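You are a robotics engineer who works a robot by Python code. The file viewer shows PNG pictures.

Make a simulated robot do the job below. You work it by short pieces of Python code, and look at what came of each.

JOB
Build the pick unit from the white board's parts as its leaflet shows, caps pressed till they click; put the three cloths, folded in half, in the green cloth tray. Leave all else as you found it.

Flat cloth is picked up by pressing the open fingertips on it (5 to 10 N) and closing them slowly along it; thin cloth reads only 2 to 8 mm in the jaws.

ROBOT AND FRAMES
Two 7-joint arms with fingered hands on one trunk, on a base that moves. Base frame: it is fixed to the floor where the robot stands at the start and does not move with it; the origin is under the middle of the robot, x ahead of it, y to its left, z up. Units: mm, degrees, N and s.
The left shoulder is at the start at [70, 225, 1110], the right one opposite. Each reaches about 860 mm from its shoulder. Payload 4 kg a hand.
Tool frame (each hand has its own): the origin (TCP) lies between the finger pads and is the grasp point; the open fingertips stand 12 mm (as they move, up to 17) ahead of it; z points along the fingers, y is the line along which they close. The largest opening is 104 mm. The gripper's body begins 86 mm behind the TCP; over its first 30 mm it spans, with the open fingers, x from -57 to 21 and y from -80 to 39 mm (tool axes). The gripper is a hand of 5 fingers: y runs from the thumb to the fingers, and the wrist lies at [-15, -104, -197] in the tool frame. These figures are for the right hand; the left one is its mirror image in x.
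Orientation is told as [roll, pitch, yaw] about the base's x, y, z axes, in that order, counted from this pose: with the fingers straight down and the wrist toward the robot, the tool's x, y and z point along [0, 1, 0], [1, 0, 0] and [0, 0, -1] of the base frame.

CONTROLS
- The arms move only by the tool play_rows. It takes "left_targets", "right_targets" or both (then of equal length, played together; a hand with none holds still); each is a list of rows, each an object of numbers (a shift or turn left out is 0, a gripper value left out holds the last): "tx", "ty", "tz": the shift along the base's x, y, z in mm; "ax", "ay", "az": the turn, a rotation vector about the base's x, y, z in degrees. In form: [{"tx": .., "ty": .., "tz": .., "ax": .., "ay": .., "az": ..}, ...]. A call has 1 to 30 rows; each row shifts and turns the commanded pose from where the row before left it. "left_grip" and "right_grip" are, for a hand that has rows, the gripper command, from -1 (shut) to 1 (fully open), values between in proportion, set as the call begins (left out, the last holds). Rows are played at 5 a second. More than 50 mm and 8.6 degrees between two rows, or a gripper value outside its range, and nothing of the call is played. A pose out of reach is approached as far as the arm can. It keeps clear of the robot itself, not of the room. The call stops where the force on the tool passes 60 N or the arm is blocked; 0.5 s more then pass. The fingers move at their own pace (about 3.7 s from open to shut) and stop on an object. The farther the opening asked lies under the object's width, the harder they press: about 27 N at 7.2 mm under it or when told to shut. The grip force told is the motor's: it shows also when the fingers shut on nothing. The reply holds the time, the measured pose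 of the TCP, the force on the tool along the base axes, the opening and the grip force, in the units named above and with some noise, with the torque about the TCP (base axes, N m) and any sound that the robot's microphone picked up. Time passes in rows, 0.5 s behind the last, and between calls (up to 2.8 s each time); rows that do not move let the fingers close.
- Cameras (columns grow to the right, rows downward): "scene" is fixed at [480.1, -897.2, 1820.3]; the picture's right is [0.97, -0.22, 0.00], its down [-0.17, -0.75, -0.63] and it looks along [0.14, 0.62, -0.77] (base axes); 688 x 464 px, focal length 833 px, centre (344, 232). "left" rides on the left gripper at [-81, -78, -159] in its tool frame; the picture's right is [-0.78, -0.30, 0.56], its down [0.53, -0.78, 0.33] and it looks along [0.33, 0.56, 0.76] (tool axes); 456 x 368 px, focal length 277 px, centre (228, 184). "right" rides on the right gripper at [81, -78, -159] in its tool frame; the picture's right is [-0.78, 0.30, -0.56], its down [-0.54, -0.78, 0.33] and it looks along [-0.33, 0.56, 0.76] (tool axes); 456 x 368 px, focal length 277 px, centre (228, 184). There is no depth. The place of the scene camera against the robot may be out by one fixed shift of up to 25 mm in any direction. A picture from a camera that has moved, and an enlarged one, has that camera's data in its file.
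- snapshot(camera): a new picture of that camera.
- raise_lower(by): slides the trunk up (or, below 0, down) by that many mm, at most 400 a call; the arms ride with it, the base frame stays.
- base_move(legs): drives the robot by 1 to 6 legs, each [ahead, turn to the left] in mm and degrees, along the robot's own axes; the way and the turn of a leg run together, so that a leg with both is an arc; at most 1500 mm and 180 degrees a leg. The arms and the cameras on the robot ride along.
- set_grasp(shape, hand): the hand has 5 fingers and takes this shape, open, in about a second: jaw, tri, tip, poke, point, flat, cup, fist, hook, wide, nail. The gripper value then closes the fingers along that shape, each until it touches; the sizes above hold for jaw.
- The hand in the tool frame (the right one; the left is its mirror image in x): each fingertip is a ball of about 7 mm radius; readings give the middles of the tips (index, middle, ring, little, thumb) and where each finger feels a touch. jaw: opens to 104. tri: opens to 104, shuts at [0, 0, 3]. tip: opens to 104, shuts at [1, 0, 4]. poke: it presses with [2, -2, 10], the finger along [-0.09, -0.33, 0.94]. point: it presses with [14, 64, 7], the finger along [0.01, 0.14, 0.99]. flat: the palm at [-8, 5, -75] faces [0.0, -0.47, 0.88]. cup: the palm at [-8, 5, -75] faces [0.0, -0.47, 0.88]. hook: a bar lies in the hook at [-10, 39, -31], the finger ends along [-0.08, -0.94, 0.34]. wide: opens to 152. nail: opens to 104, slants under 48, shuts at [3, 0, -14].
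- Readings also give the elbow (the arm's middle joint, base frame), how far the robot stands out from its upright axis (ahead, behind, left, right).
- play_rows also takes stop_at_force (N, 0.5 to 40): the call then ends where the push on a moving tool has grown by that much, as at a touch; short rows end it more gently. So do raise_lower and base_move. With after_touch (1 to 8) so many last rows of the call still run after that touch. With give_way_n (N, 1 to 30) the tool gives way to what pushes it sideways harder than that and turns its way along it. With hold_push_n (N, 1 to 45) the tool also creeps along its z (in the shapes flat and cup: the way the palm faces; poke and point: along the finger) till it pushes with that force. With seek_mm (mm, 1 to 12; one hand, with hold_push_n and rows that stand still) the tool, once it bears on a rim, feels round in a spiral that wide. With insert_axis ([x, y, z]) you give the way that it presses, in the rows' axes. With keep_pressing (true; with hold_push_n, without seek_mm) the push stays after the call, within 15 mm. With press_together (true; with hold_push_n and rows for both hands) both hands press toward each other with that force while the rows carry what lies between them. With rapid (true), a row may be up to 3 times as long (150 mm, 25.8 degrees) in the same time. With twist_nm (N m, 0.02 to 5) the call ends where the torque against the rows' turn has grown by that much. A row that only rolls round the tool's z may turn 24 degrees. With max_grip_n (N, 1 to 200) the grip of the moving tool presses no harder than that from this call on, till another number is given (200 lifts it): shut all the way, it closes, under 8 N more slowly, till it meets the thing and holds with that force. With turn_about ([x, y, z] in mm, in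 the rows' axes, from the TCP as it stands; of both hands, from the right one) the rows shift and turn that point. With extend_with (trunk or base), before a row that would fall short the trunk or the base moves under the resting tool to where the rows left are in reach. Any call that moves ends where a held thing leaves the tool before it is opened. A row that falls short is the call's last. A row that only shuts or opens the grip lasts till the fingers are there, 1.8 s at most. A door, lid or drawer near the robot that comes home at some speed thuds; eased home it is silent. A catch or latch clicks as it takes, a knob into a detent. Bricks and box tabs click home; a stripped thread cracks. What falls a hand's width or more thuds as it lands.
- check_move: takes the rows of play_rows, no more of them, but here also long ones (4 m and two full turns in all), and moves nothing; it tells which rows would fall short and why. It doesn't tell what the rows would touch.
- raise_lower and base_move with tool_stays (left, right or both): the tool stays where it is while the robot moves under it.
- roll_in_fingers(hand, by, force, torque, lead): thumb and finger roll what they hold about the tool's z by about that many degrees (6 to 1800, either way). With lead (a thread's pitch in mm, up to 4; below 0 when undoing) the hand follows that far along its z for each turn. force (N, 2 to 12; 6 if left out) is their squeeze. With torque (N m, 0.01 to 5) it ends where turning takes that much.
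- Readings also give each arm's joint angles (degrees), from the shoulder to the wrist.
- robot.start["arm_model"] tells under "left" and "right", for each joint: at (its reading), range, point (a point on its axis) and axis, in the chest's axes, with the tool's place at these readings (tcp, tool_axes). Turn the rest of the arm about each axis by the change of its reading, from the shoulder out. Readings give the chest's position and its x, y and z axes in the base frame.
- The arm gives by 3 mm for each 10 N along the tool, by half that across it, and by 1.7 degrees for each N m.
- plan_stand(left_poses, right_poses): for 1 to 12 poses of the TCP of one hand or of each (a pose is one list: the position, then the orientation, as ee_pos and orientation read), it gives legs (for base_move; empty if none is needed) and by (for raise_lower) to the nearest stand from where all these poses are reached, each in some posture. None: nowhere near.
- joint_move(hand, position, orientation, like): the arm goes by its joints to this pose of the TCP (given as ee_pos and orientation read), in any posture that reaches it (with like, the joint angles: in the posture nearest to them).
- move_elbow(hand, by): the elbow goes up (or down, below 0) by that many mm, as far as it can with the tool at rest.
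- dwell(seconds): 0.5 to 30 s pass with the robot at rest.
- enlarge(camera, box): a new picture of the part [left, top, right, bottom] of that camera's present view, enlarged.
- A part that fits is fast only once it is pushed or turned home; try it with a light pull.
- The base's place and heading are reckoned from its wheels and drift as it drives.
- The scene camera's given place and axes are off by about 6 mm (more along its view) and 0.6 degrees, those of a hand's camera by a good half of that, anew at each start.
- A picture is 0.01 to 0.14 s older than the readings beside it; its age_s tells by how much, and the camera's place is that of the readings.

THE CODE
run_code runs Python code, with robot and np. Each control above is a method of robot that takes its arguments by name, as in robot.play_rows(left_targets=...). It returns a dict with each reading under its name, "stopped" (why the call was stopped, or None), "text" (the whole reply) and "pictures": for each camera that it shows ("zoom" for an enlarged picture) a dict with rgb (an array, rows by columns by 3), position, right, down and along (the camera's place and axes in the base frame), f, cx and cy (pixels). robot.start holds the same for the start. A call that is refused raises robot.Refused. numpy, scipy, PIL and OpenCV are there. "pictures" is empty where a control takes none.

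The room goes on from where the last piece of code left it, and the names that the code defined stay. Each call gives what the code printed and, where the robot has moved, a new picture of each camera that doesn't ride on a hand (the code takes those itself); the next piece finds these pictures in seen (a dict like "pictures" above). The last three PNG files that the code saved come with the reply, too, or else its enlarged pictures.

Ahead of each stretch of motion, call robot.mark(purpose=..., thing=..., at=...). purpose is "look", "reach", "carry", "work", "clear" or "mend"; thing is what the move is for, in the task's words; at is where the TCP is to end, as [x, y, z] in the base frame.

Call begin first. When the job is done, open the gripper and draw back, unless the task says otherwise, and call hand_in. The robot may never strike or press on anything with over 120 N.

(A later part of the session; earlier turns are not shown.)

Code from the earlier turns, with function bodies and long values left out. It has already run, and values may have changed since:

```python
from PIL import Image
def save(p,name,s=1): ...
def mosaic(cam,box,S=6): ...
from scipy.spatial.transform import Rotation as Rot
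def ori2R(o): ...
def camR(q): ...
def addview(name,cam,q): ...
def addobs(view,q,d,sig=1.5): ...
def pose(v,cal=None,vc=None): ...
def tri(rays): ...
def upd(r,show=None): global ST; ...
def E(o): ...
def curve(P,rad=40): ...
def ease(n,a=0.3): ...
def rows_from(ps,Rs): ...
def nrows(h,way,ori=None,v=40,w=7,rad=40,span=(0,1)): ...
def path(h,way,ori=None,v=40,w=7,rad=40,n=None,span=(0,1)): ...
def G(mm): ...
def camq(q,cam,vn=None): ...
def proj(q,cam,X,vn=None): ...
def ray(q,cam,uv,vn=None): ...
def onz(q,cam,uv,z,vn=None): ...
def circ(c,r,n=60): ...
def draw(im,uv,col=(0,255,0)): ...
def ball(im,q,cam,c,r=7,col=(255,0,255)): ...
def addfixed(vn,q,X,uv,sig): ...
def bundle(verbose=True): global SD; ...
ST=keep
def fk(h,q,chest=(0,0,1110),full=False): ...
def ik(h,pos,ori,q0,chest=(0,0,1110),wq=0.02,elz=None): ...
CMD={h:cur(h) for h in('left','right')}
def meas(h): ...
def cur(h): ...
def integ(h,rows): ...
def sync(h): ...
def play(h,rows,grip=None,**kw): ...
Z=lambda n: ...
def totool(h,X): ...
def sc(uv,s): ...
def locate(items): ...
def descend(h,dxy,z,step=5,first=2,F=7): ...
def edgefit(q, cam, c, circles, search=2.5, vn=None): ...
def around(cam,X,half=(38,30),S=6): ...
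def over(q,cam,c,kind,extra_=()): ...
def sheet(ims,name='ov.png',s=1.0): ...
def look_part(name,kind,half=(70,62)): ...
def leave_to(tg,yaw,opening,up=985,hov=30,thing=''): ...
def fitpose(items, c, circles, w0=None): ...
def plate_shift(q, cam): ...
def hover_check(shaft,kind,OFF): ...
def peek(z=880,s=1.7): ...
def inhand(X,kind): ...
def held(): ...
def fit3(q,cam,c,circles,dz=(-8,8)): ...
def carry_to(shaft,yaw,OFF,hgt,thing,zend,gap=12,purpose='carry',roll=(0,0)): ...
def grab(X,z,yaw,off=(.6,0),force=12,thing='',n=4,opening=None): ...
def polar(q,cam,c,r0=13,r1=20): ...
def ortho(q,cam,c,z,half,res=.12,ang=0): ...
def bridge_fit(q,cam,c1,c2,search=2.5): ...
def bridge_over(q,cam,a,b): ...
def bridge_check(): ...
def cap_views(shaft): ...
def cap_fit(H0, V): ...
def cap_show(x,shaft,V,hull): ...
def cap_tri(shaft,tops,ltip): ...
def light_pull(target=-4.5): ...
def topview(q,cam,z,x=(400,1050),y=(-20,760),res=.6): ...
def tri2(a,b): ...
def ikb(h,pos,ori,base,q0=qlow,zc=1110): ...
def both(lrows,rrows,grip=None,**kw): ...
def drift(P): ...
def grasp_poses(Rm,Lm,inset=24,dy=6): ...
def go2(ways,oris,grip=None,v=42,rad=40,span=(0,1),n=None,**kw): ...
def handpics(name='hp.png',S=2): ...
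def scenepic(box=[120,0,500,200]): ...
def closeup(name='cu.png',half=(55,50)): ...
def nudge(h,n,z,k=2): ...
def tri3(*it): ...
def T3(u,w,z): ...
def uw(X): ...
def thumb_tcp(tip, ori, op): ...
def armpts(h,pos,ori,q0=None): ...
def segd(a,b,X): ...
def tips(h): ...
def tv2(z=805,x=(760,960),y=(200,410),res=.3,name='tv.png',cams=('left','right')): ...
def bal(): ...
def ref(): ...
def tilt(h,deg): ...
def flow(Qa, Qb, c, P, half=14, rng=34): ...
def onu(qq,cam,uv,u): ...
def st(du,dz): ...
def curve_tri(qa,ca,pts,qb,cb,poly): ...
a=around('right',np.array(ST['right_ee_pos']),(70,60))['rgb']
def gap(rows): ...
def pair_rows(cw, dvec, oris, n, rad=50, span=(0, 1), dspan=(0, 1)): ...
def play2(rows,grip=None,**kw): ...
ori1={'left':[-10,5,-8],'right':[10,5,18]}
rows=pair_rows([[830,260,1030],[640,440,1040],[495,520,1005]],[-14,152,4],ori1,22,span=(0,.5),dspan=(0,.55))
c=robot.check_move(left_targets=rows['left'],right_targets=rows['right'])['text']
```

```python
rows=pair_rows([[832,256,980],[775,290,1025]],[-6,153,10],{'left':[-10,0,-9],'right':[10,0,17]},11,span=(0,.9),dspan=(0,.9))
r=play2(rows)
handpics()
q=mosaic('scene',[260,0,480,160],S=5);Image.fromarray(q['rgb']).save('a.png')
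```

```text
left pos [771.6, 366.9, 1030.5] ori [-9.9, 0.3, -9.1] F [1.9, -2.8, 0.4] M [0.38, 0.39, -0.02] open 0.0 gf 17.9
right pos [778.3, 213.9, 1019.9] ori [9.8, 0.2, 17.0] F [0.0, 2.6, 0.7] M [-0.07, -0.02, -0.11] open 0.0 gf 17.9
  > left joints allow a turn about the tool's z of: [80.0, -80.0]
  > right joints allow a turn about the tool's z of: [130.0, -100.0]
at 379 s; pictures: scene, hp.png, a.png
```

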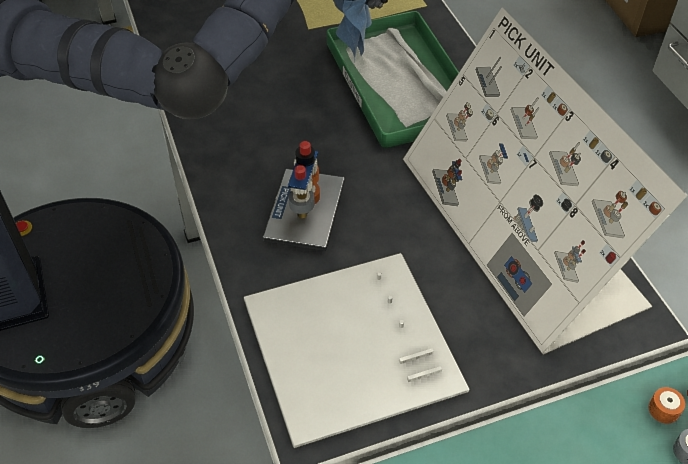

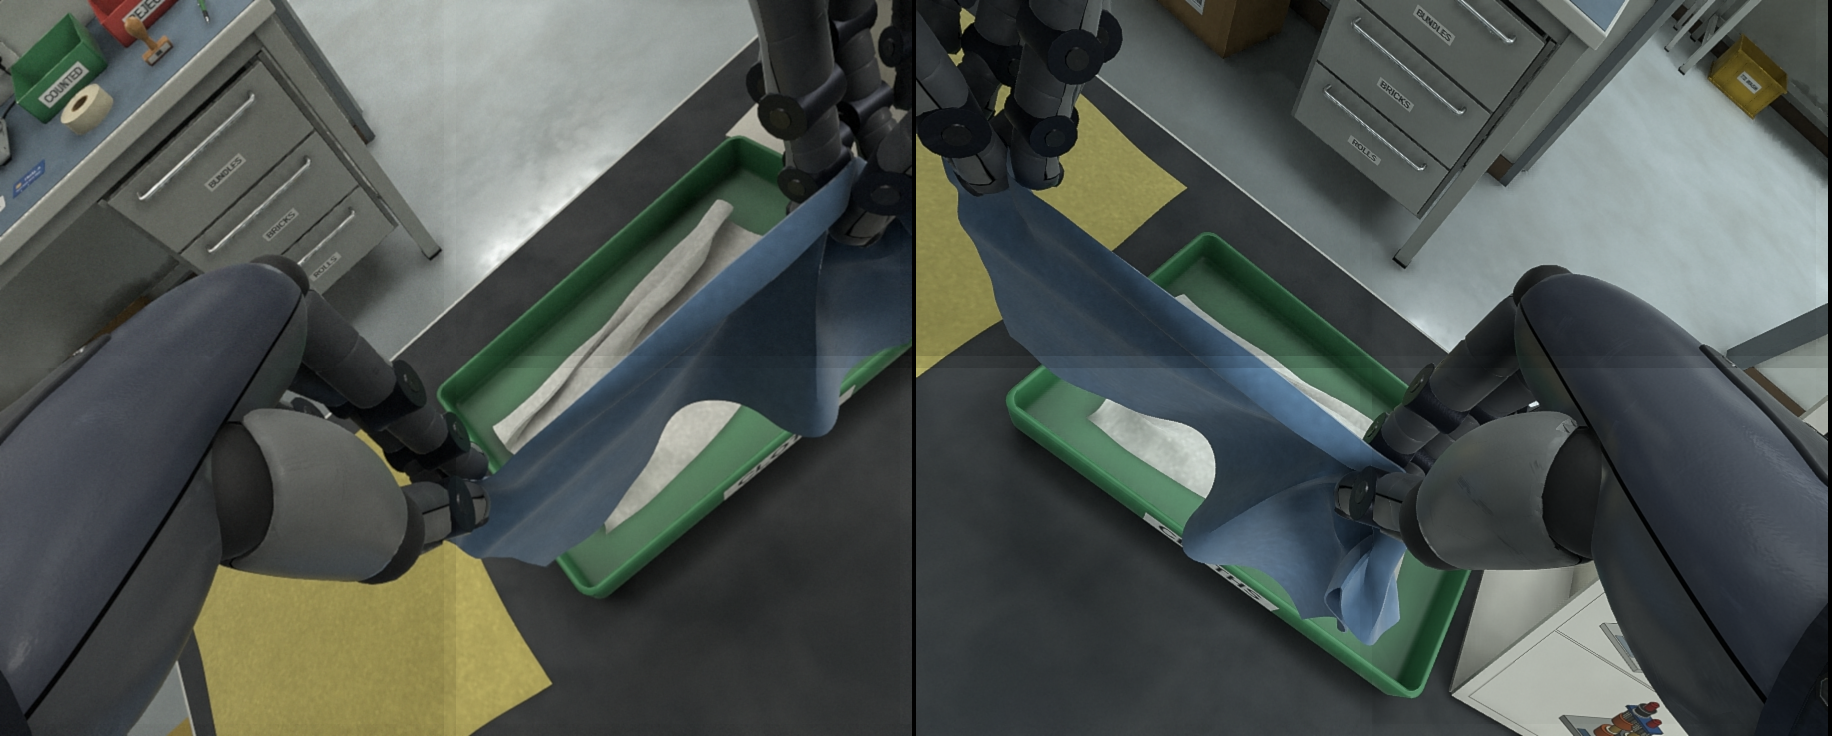

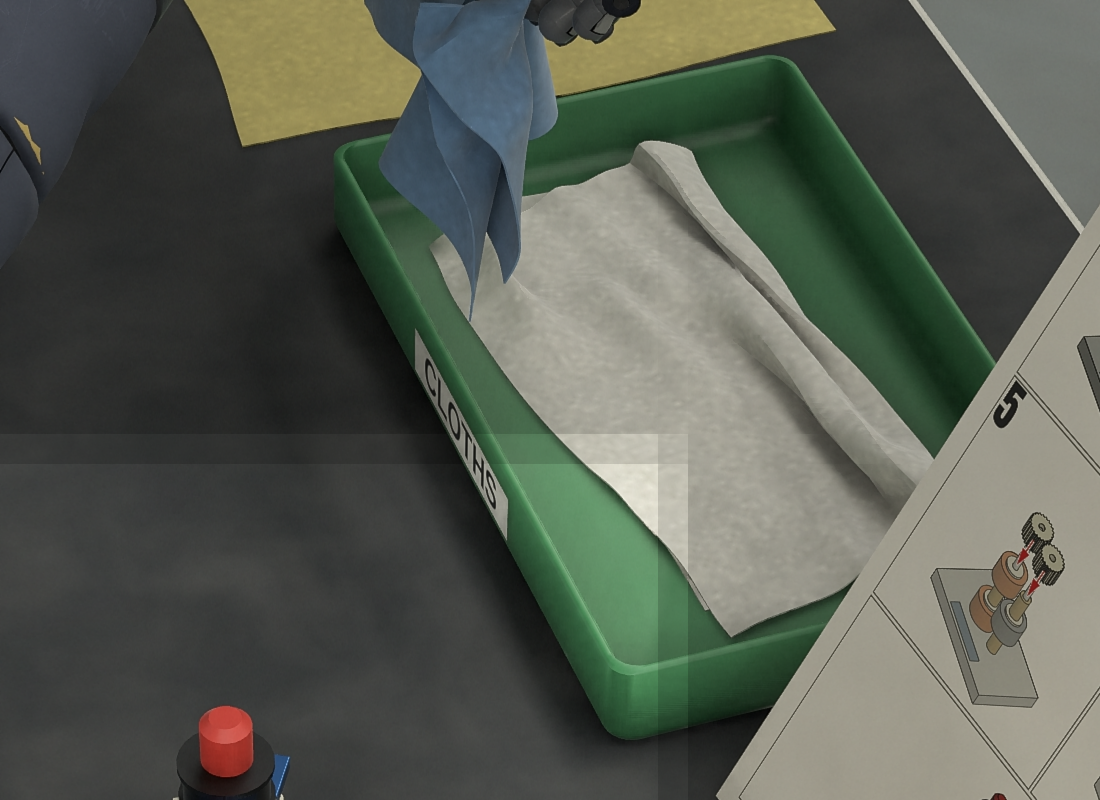

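```python
ori1={'left':[-10,5,-8],'right':[10,5,18]}
rows=pair_rows([[600,410,1025],[497,462,992]],[-14,152,3],ori1,12)
r=play2(rows)
a=sheet([mosaic('left',[0,0,456,368],S=2)['rgb'],mosaic('right',[0,0,456,368],S=2)['rgb']],'hp0.png')
rows=pair_rows([[520,478,950],[570,508,915],[628,538,897]],[-14,152,2],{'left':[-10,-28,-6],'right':[10,-28,16]},12,rad=30,span=(.2,1))
r=play2(rows)
handpics()
q=mosaic('scene',[120,0,340,120],S=5);Image.fromarray(q['rgb']).save('a.png')
```

```text
left pos [489.5, 538.0, 993.3] ori [-9.9, 5.2, -7.9] F [0.6, -2.8, 2.0] M [0.3, 0.15, -0.1] open 0.0 gf 18.5
right pos [503.6, 386.2, 991.3] ori [9.9, 4.7, 17.9] F [-0.2, 2.9, -0.2] M [-0.29, -0.01, -0.06] open 0.0 gf 18.5
  > left joints allow a turn about the tool's z of: [230.0, -140.0]
  > right joints allow a turn about the tool's z of: [130.0, -250.0]
left pos [620.4, 614.9, 898.1] ori [-9.9, -27.7, -6.0] F [0.2, -0.9, 0.4] M [0.08, 0.09, -0.09] open 0.0 gf 17.9
right pos [634.8, 462.8, 895.8] ori [10.0, -27.9, 16.4] F [-1.2, 3.0, 0.4] M [-0.27, 0.09, -0.32] open 0.0 gf 17.7
  > left joints allow a turn about the tool's z of: [20.0, -120.0]
  > right joints allow a turn about the tool's z of: [90.0, -210.0]
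at 385 s; pictures: scene, hp0.png, hp.png, a.png
```

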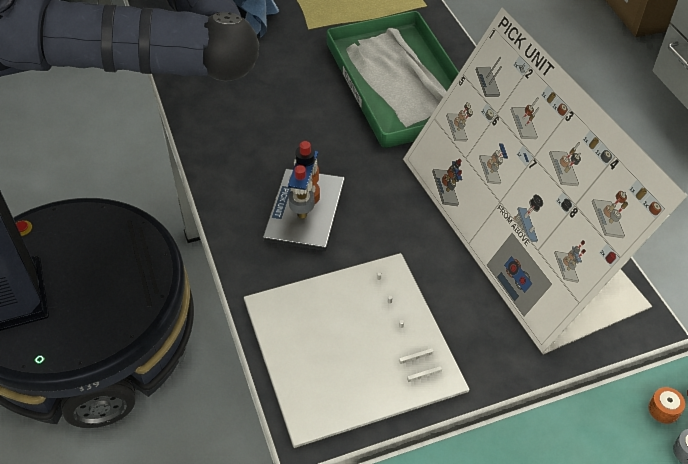

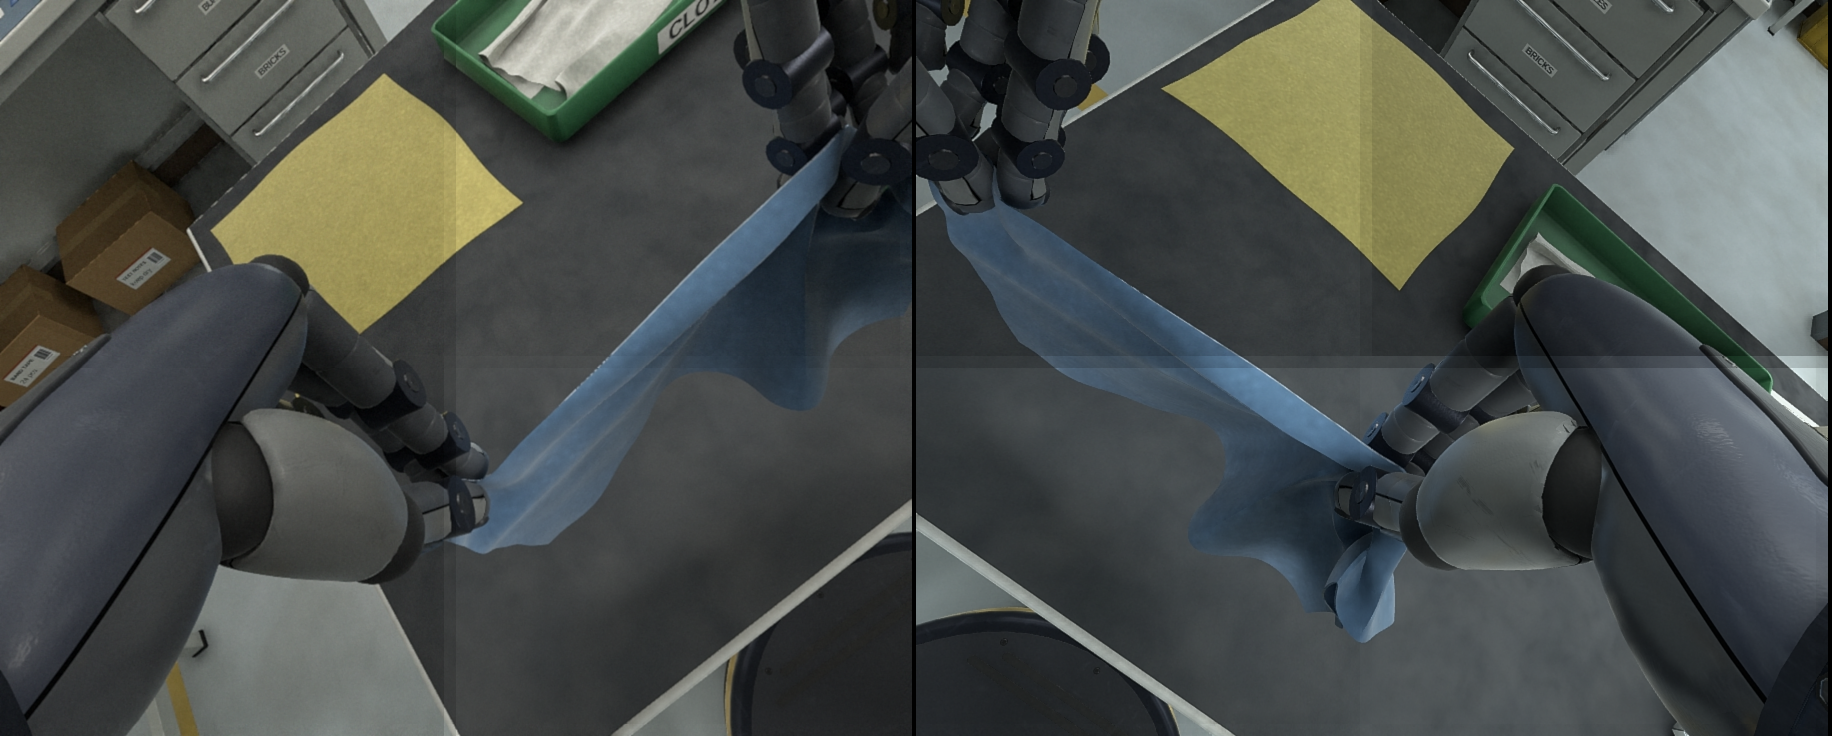

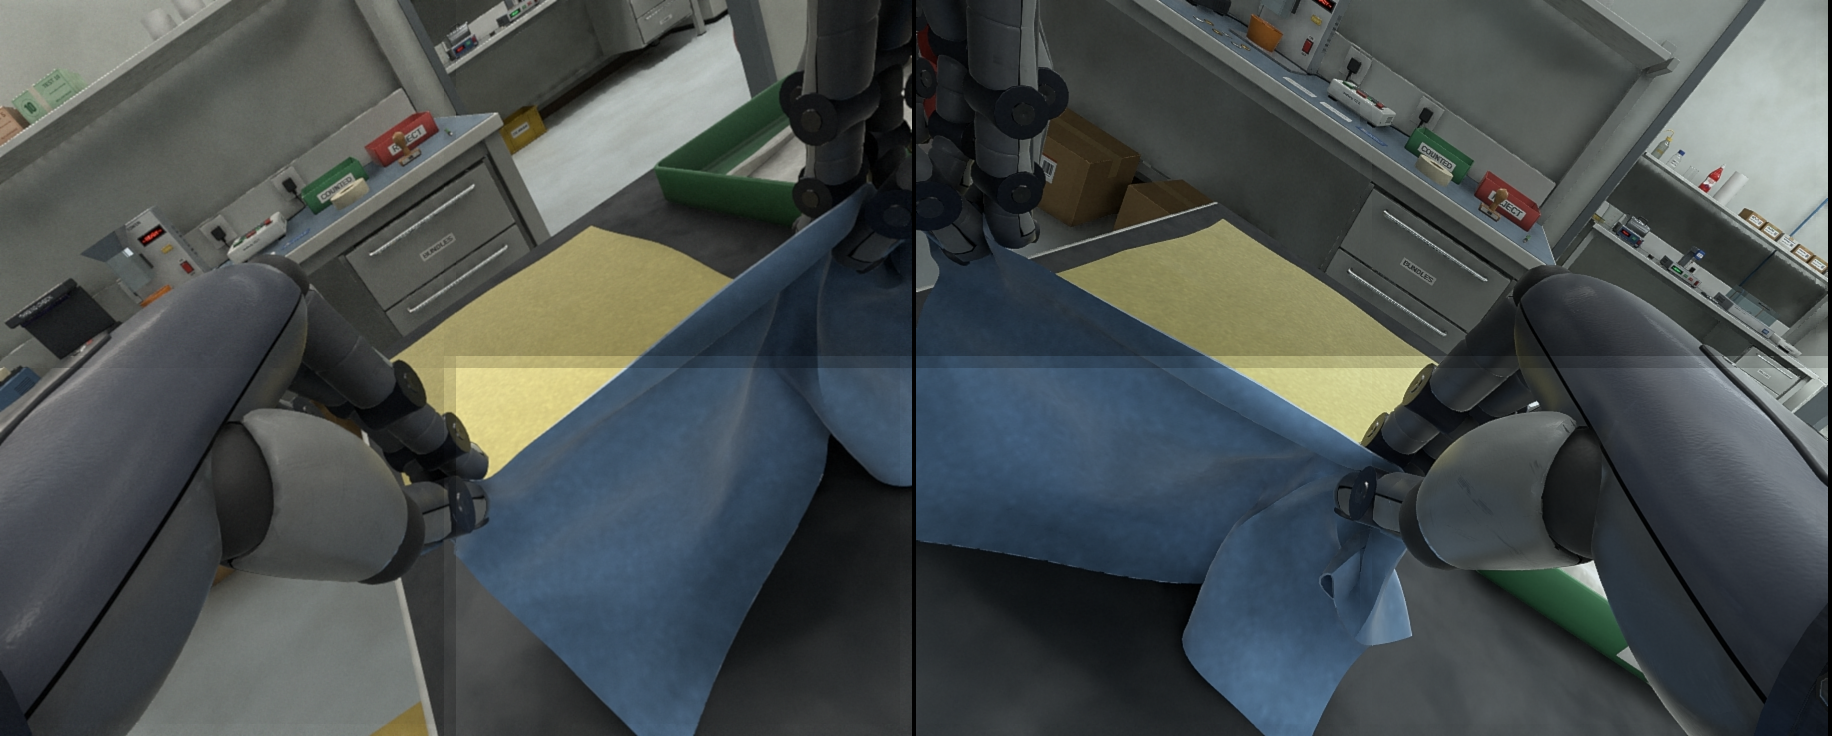

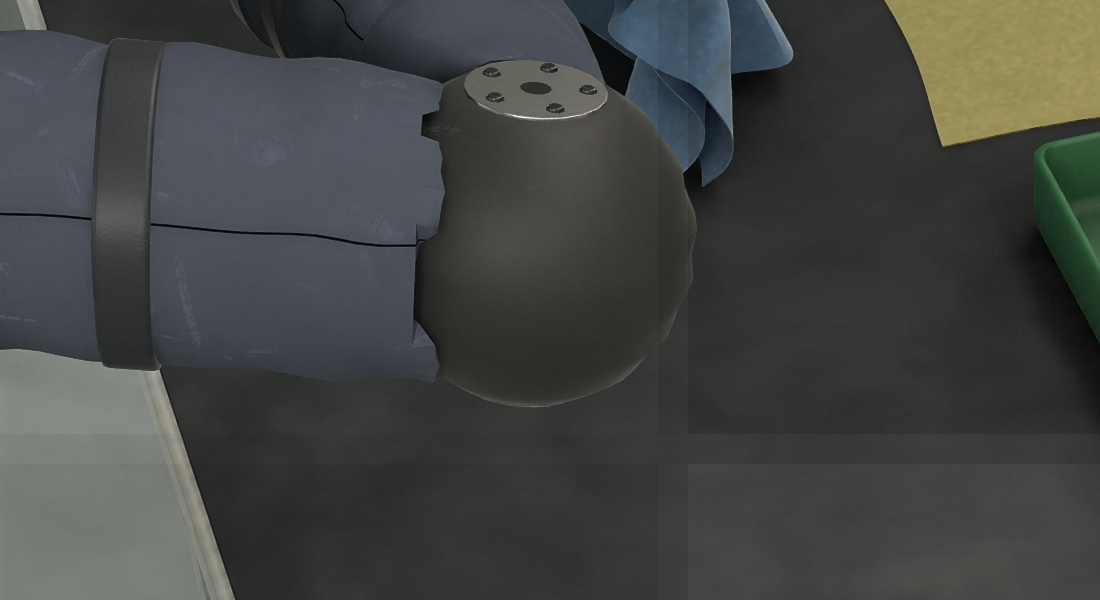

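```python
rows=pair_rows([[622,540,880],[602,542,862],[606,544,838],[612,545,824]],[-14,152,0],{'left':[-8,-12,-6],'right':[8,-12,16]},12,rad=14,span=(.4,1))
r=play2(rows)
print(tips('left'),tips('right'))
handpics()
tv2(z=804,x=(430,730),y=(330,690),res=.4,cams=('left','right'))
q=mosaic('scene',[120,0,340,120],S=5);Image.fromarray(q['rgb']).save('a.png')
```

```text
left pos [604.9, 620.7, 824.1] ori [-8.0, -12.3, -6.0] F [0.3, -0.7, 0.6] M [0.18, 0.2, 0.07] open 0.0 gf 18.3
right pos [618.8, 469.5, 823.9] ori [8.3, -11.8, 16.3] F [1.2, 0.0, 3.8] M [-0.25, 0.47, 0.18] open 0.0 gf 17.9
  > left joints allow a turn about the tool's z of: [20.0, -120.0]
  > right joints allow a turn about the tool's z of: [100.0, -190.0]
[[606.4 615.6 821.4]
 [607.  628.6 818.3]
 [608.6 647.1 818.5]
 [609.9 664.4 830.1]
 [597.2 622.2 818.2]] [[623.3 473.7 821.7]
 [623.8 460.  817.3]
 [627.4 444.2 819.1]
 [630.8 428.2 829.2]
 [613.6 469.4 819.2]]
at 388 s; pictures: scene, hp.png, tv.png, a.png
```

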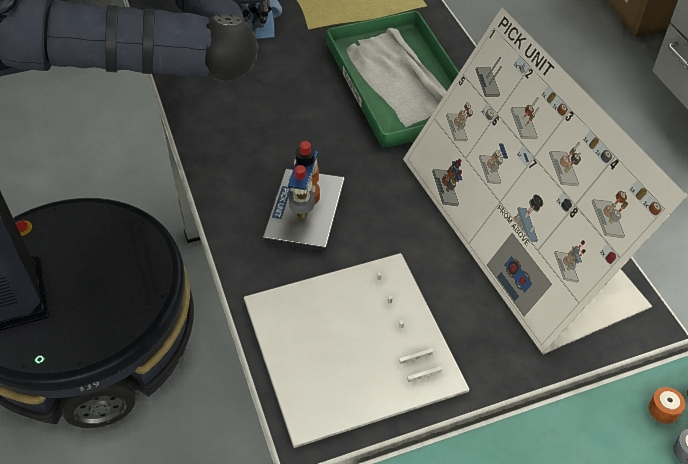

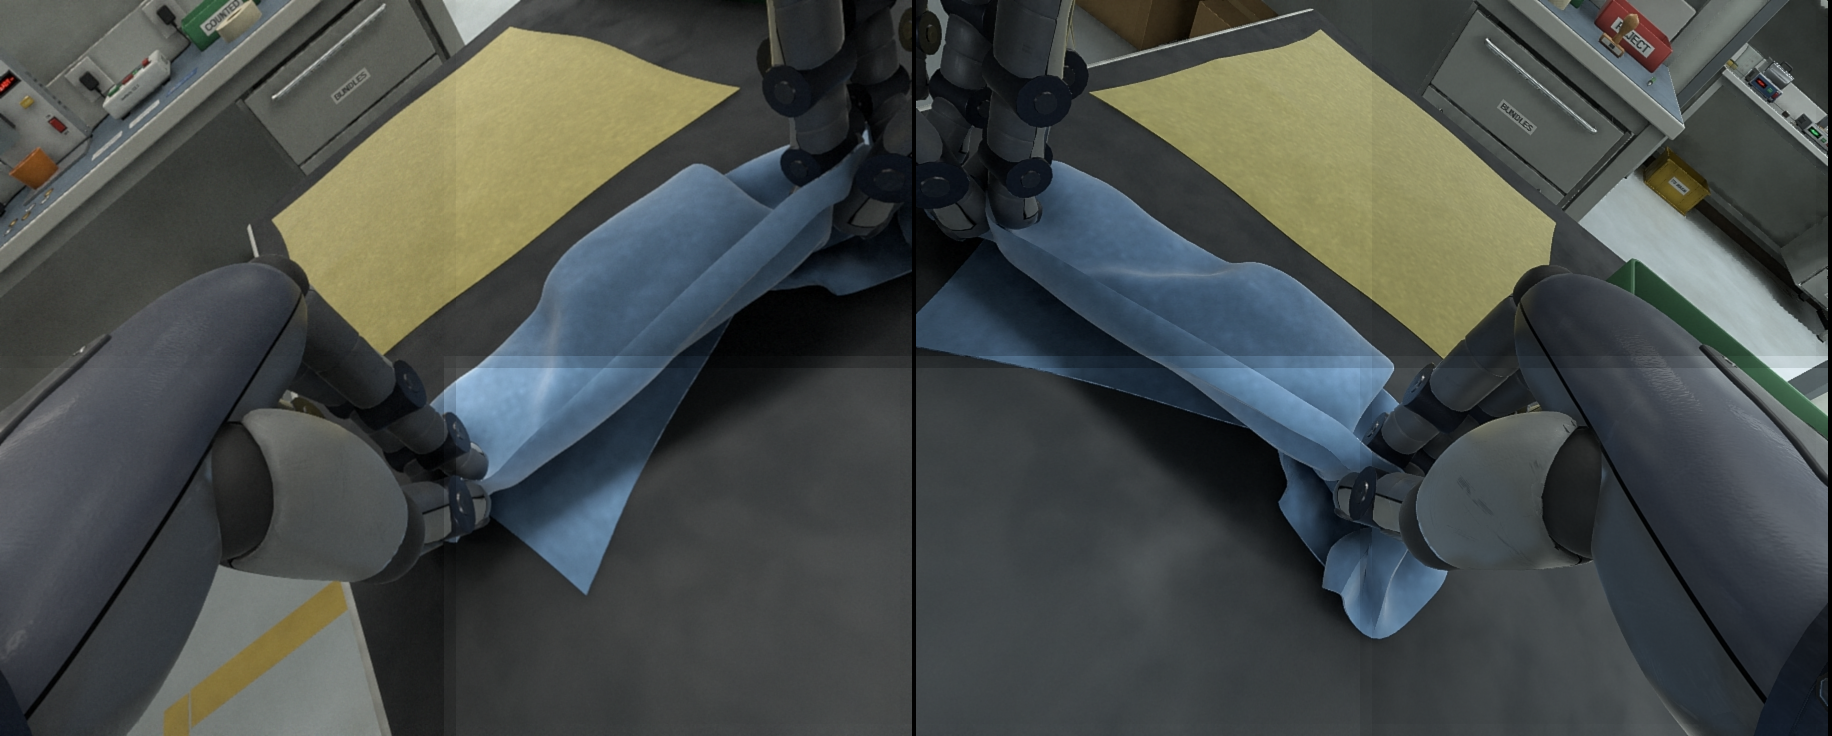

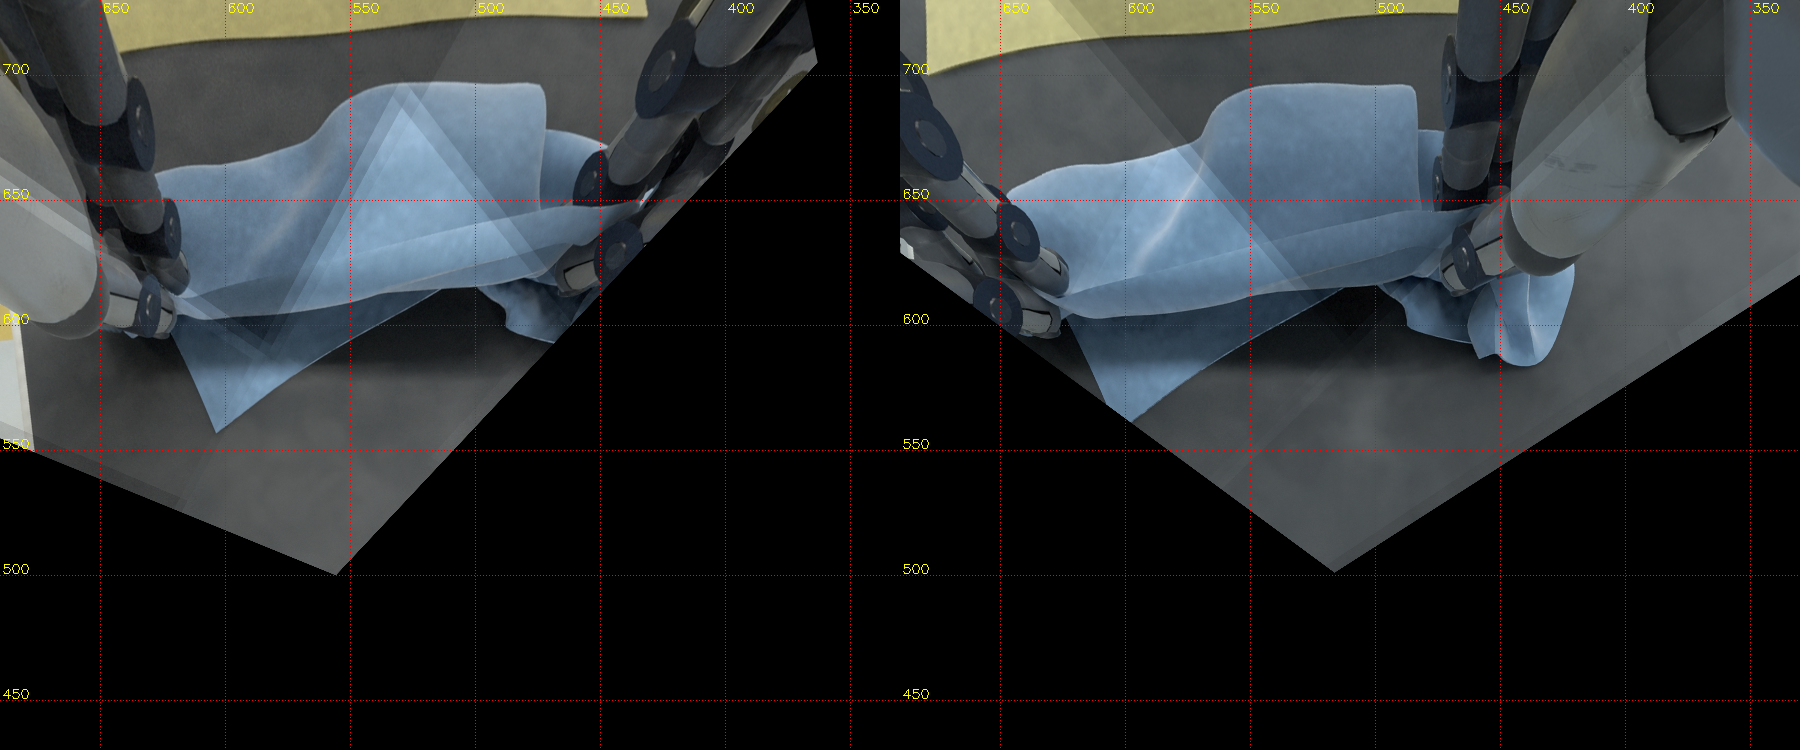

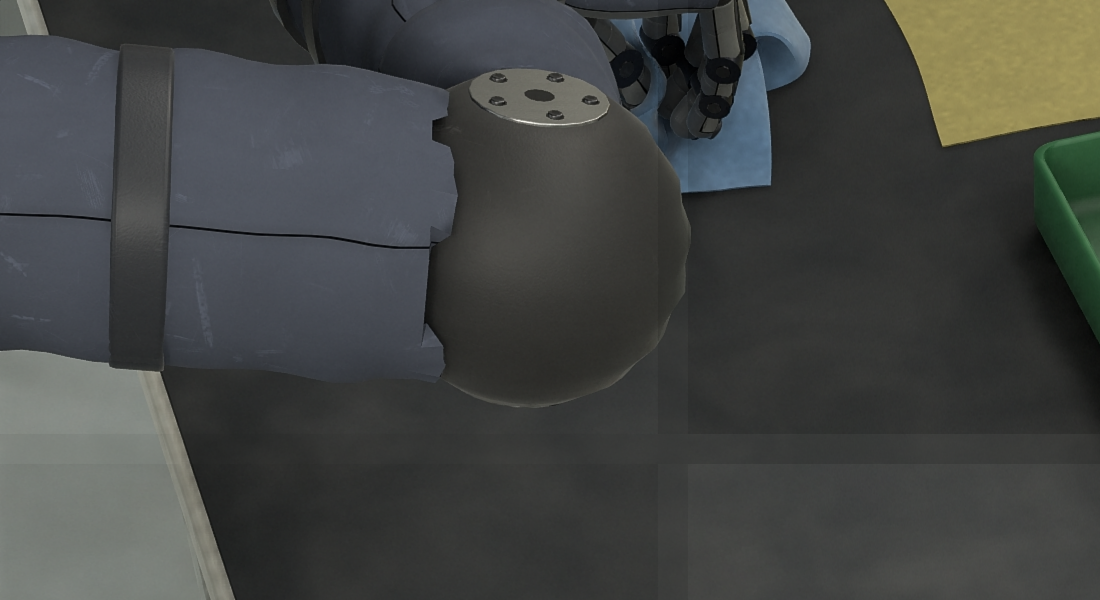

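```python
robot.mark(purpose='mend',thing='blue cloth: let go, to pull it flat by its corners',at=[625,420,915])
pl,_=cur('left');pr,_=cur('right')
ways={'left':[pl+[0,0,55],[590,625,915]],'right':[pr+[0,0,60],[625,410,915]]}
oris={'left':[0,-6,0],'right':[0,0,11]}
rows={h:[dict(tz=1),dict(tz=2),dict(tz=3)] for h in ways}
for h in ways:
    sv=CMD[h];CMD[h]=(sv[0]+[0,0,6],sv[1]);rows[h]=rows[h]+path(h,ways[h],oris[h],n=9,span=(.3,1),rad=25);CMD[h]=sv
r=play2(rows,G(66))
handpics()
tv2(z=804,x=(480,730),y=(350,690),res=.36,cams=('left','right'))
q=mosaic('scene',[180,0,340,100],S=6);Image.fromarray(q['rgb']).save('a.png')
```

```text
left pos [591.0, 624.7, 914.9] ori [0.0, -5.9, 0.1] F [0.6, -0.3, 0.2] M [0.08, 0.26, -0.03] open 64.6 gf 0.1
right pos [625.2, 409.9, 914.6] ori [0.2, 0.2, 11.3] F [-0.8, 0.7, -0.5] M [-0.18, -0.08, -0.2] open 66.1 gf 0.1
  > left joints allow a turn about the tool's z of: [220.0, -110.0]
  > right joints allow a turn about the tool's z of: [110.0, -220.0]
at 391 s; pictures: scene, hp.png, tv.png, a.png
```

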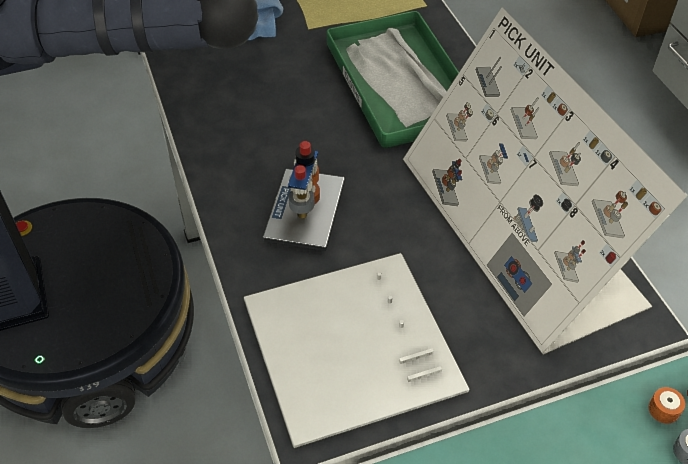

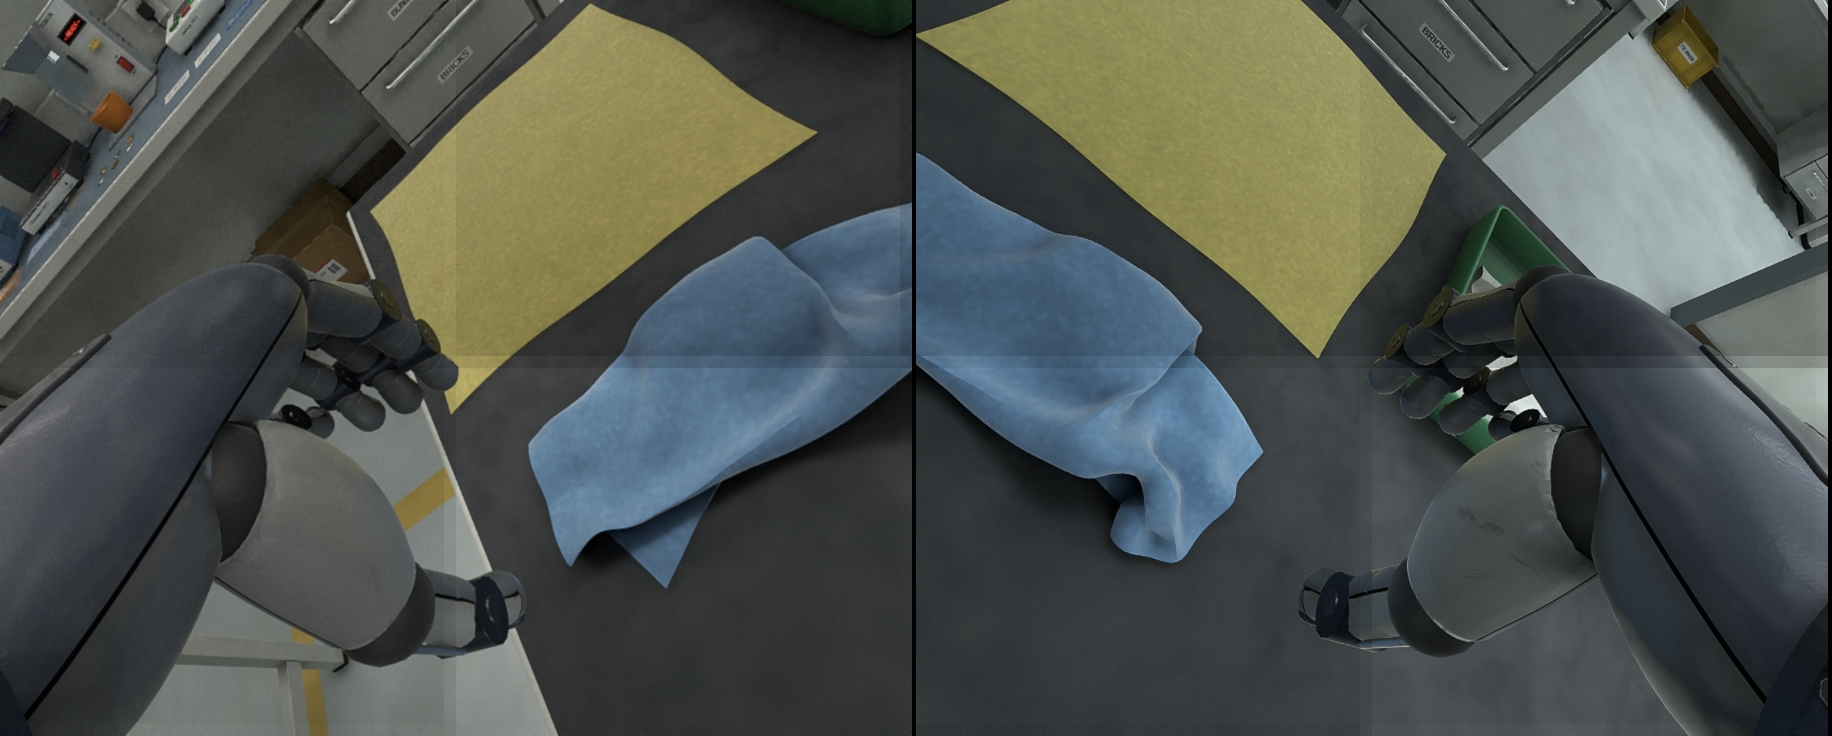

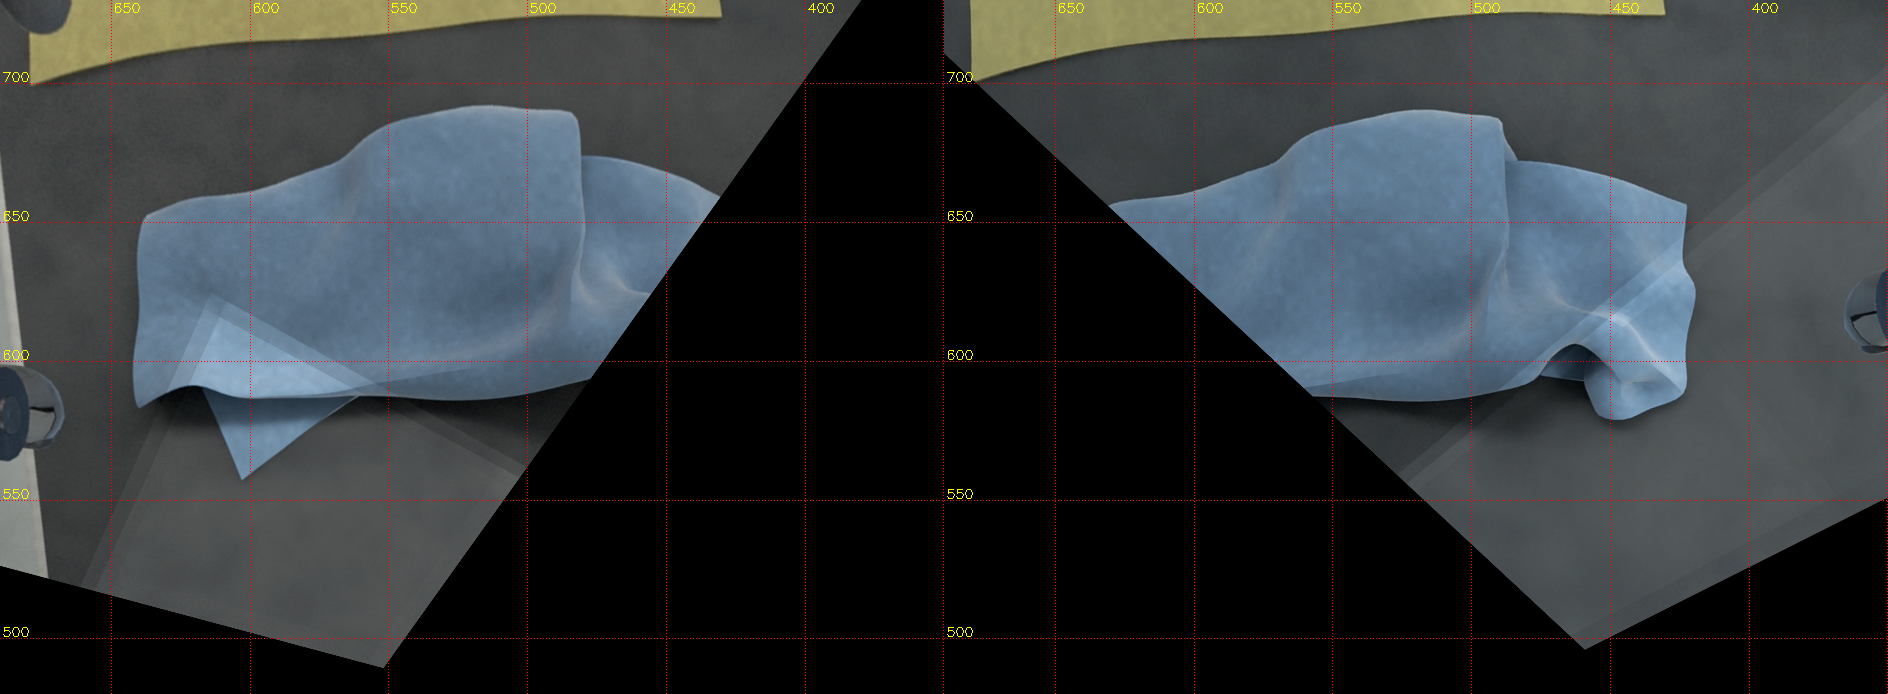

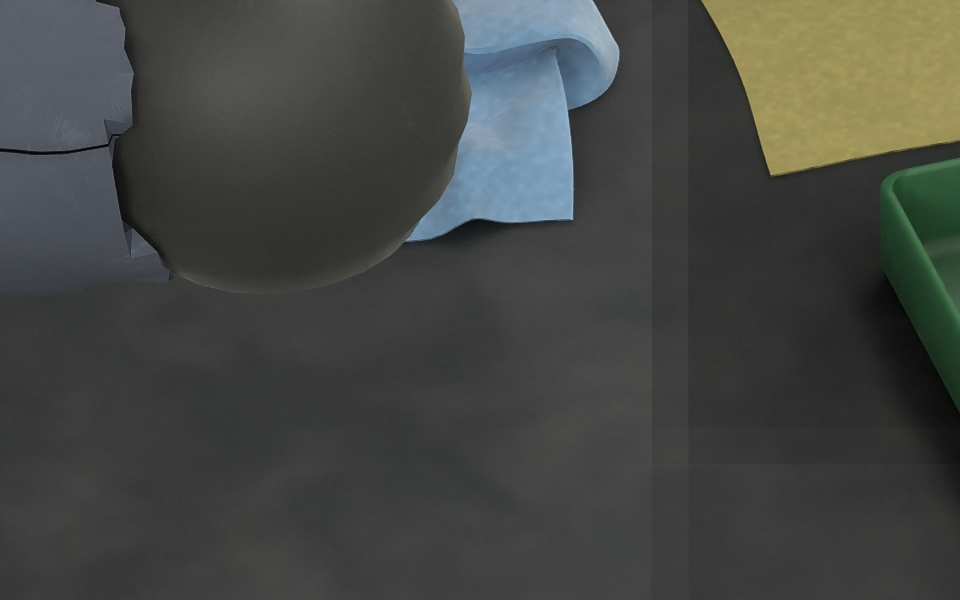

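```python
robot.mark(purpose='mend',thing='blue cloth: pull it flat by two corners',at=[505,623,826])
oL=[0,-15,-15];oR=[0,-16,10];opL=100;opR=32
pL=thumb_tcp([568,599.5,813],oL,opL);pR=thumb_tcp([648,430.5,813],oR,opR)
ways={'left':[pL+[0,0,45],pL],'right':[pR+[0,0,45],pR]}
rows={h:path(h,ways[h],o,n=9,span=(0,.75),rad=25) for h,o in(('left',oL),('right',oR))}
k=np.diff(np.r_[0,ease(10)])
dl=[dict(tx=float(-116*x),ty=float(37*x)) for x in k];dr=[dict(tx=float(28*x),ty=float(-27*x)) for x in k]
c=robot.check_move(left_targets=rows['left']+dl,right_targets=rows['right']+dr)['text'];print(c);assert c.startswith('every row')
r=upd(robot.play_rows(left_targets=rows['left'],right_targets=rows['right'],left_grip=G(opL),right_grip=G(opR)),['left','right'])
for h in rows: integ(h,rows[h]);sync(h)
print(tips('left'),tips('right'))
sheet([around(h,tips(h)[4],(60,50))['rgb'] for h in('left','right')],'cu.png')
```

```text
every row is in reach
left fingertips at the last pose, as now bent (base frame): [[541.0, 606.0, 838.0], [546.0, 623.0, 838.0], [549.0, 638.0, 842.0], [551.0, 654.0, 853.0], [467.0, 633.0, 818.0]]
right fingertips at the last pose, as now bent (base frame): [[735.0, 420.0, 830.0], [738.0, 403.0, 830.0], [740.0, 386.0, 834.0], [740.0, 372.0, 846.0], [659.0, 401.0, 809.0]]
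left pos [620.2, 585.8, 830.8] ori [0.0, -14.9, -15.2] F [0.1, 0.0, 0.5] M [-0.06, 0.18, 0.11] open 95.0 gf 0.0
right pos [669.4, 434.3, 822.8] ori [-0.2, -16.0, 10.1] F [-1.0, 1.3, 1.3] M [-0.08, 0.11, -0.14] open 31.2 gf 0.0
  > left joints allow a turn about the tool's z of: [30.0, -120.0]
  > right joints allow a turn about the tool's z of: [100.0, -80.0]
[[671.9 565.4 841. ]
 [677.3 582.2 841.6]
 [680.7 597.4 845.9]
 [677.6 615.5 861.7]
 [566.4 600.4 814.4]] [[691.2 444.2 825.4]
 [694.4 427.  825.5]
 [696.9 410.8 828.7]
 [698.5 396.2 841.7]
 [647.2 430.4 813.4]]
at 393 s; pictures: scene, cu.png
```

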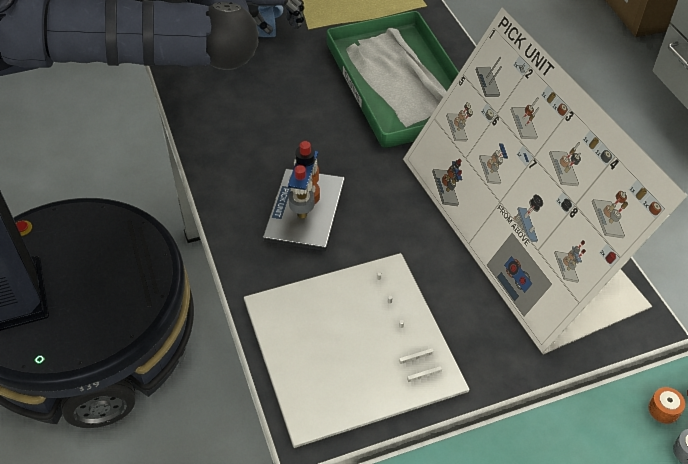

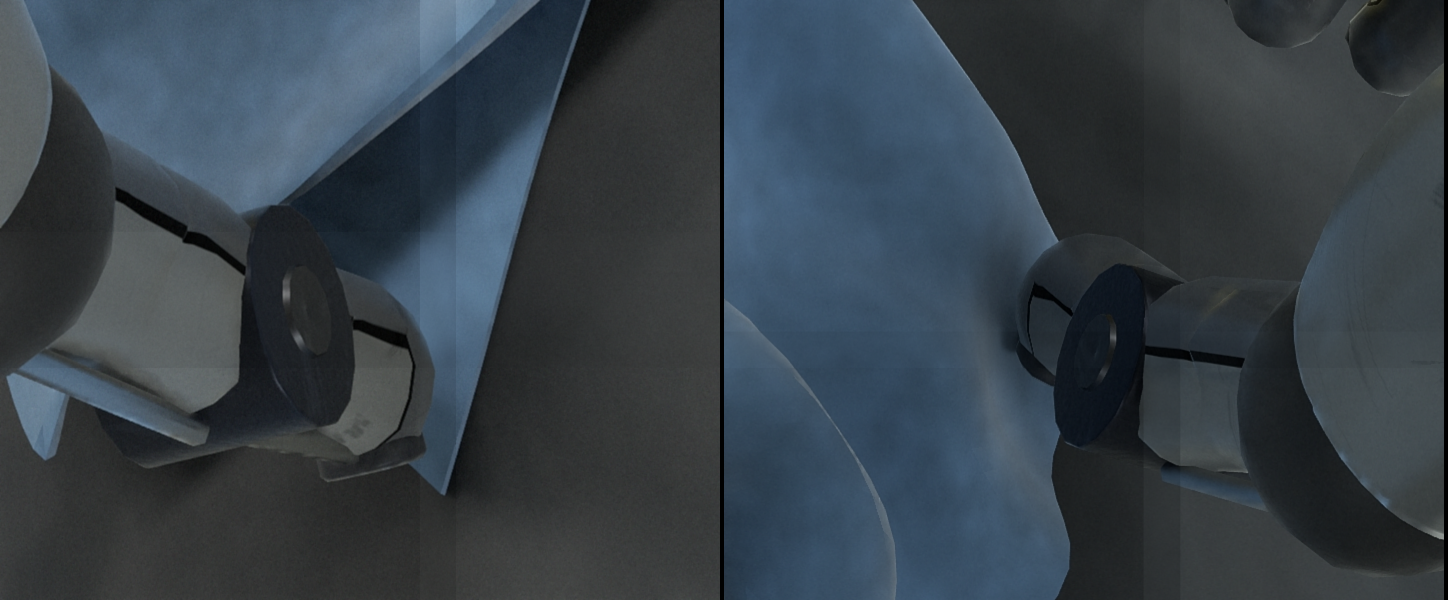

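```python
r=both([dict(tx=2.5,ty=-.7,tz=-1.5)]*2,[dict(tx=-1.5,ty=2.5,tz=-.5)]*2)
dl=[dict(tx=float(-120*x),ty=float(38*x)) for x in k];dr=[dict(tx=float(31*x),ty=float(-30*x)) for x in k]
r=both(Z(4)+dl,Z(4)+dr,hold_push_n=5)
print(tips('left')[4],tips('right')[4])
handpics()
tv2(z=804,x=(420,730),y=(350,690),res=.38,cams=('left','right'))
q=mosaic('scene',[140,0,340,100],S=6);Image.fromarray(q['rgb']).save('a.png')
```

```text
left pos [626.2, 584.4, 828.1] ori [0.0, -14.8, -15.1] F [0.6, -0.2, 1.0] M [-0.02, 0.31, 0.15] open 95.0 gf 0.0
right pos [666.3, 439.5, 822.2] ori [-0.2, -16.0, 10.0] F [0.8, 0.8, -0.5] M [-0.08, 0.11, -0.03] open 31.2 gf 0.1
  > left joints allow a turn about the tool's z of: [30.0, -120.0]
  > right joints allow a turn about the tool's z of: [100.0, -80.0]
left pos [513.3, 619.0, 821.5] ori [0.0, -15.2, -15.3] F [11.4, -3.7, 15.5] M [0.25, 0.35, 0.04] open 84.0 gf 0.0
right pos [697.8, 409.1, 819.6] ori [0.0, -15.9, 10.0] F [-1.4, 1.2, 3.3] M [-0.01, 0.18, -0.09] open 30.8 gf 0.1
  > left_touch: [-, -, -, -, [-8.3, -36.0, 12.9]]
  > left joints allow a turn about the tool's z of: [20.0, -30.0]
  > right joints allow a turn about the tool's z of: [110.0, -70.0]
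[483.3 622.9 809. ] [675.6 405.3 810.3]
at 412 s; pictures: scene, hp.png, tv.png, a.png
```

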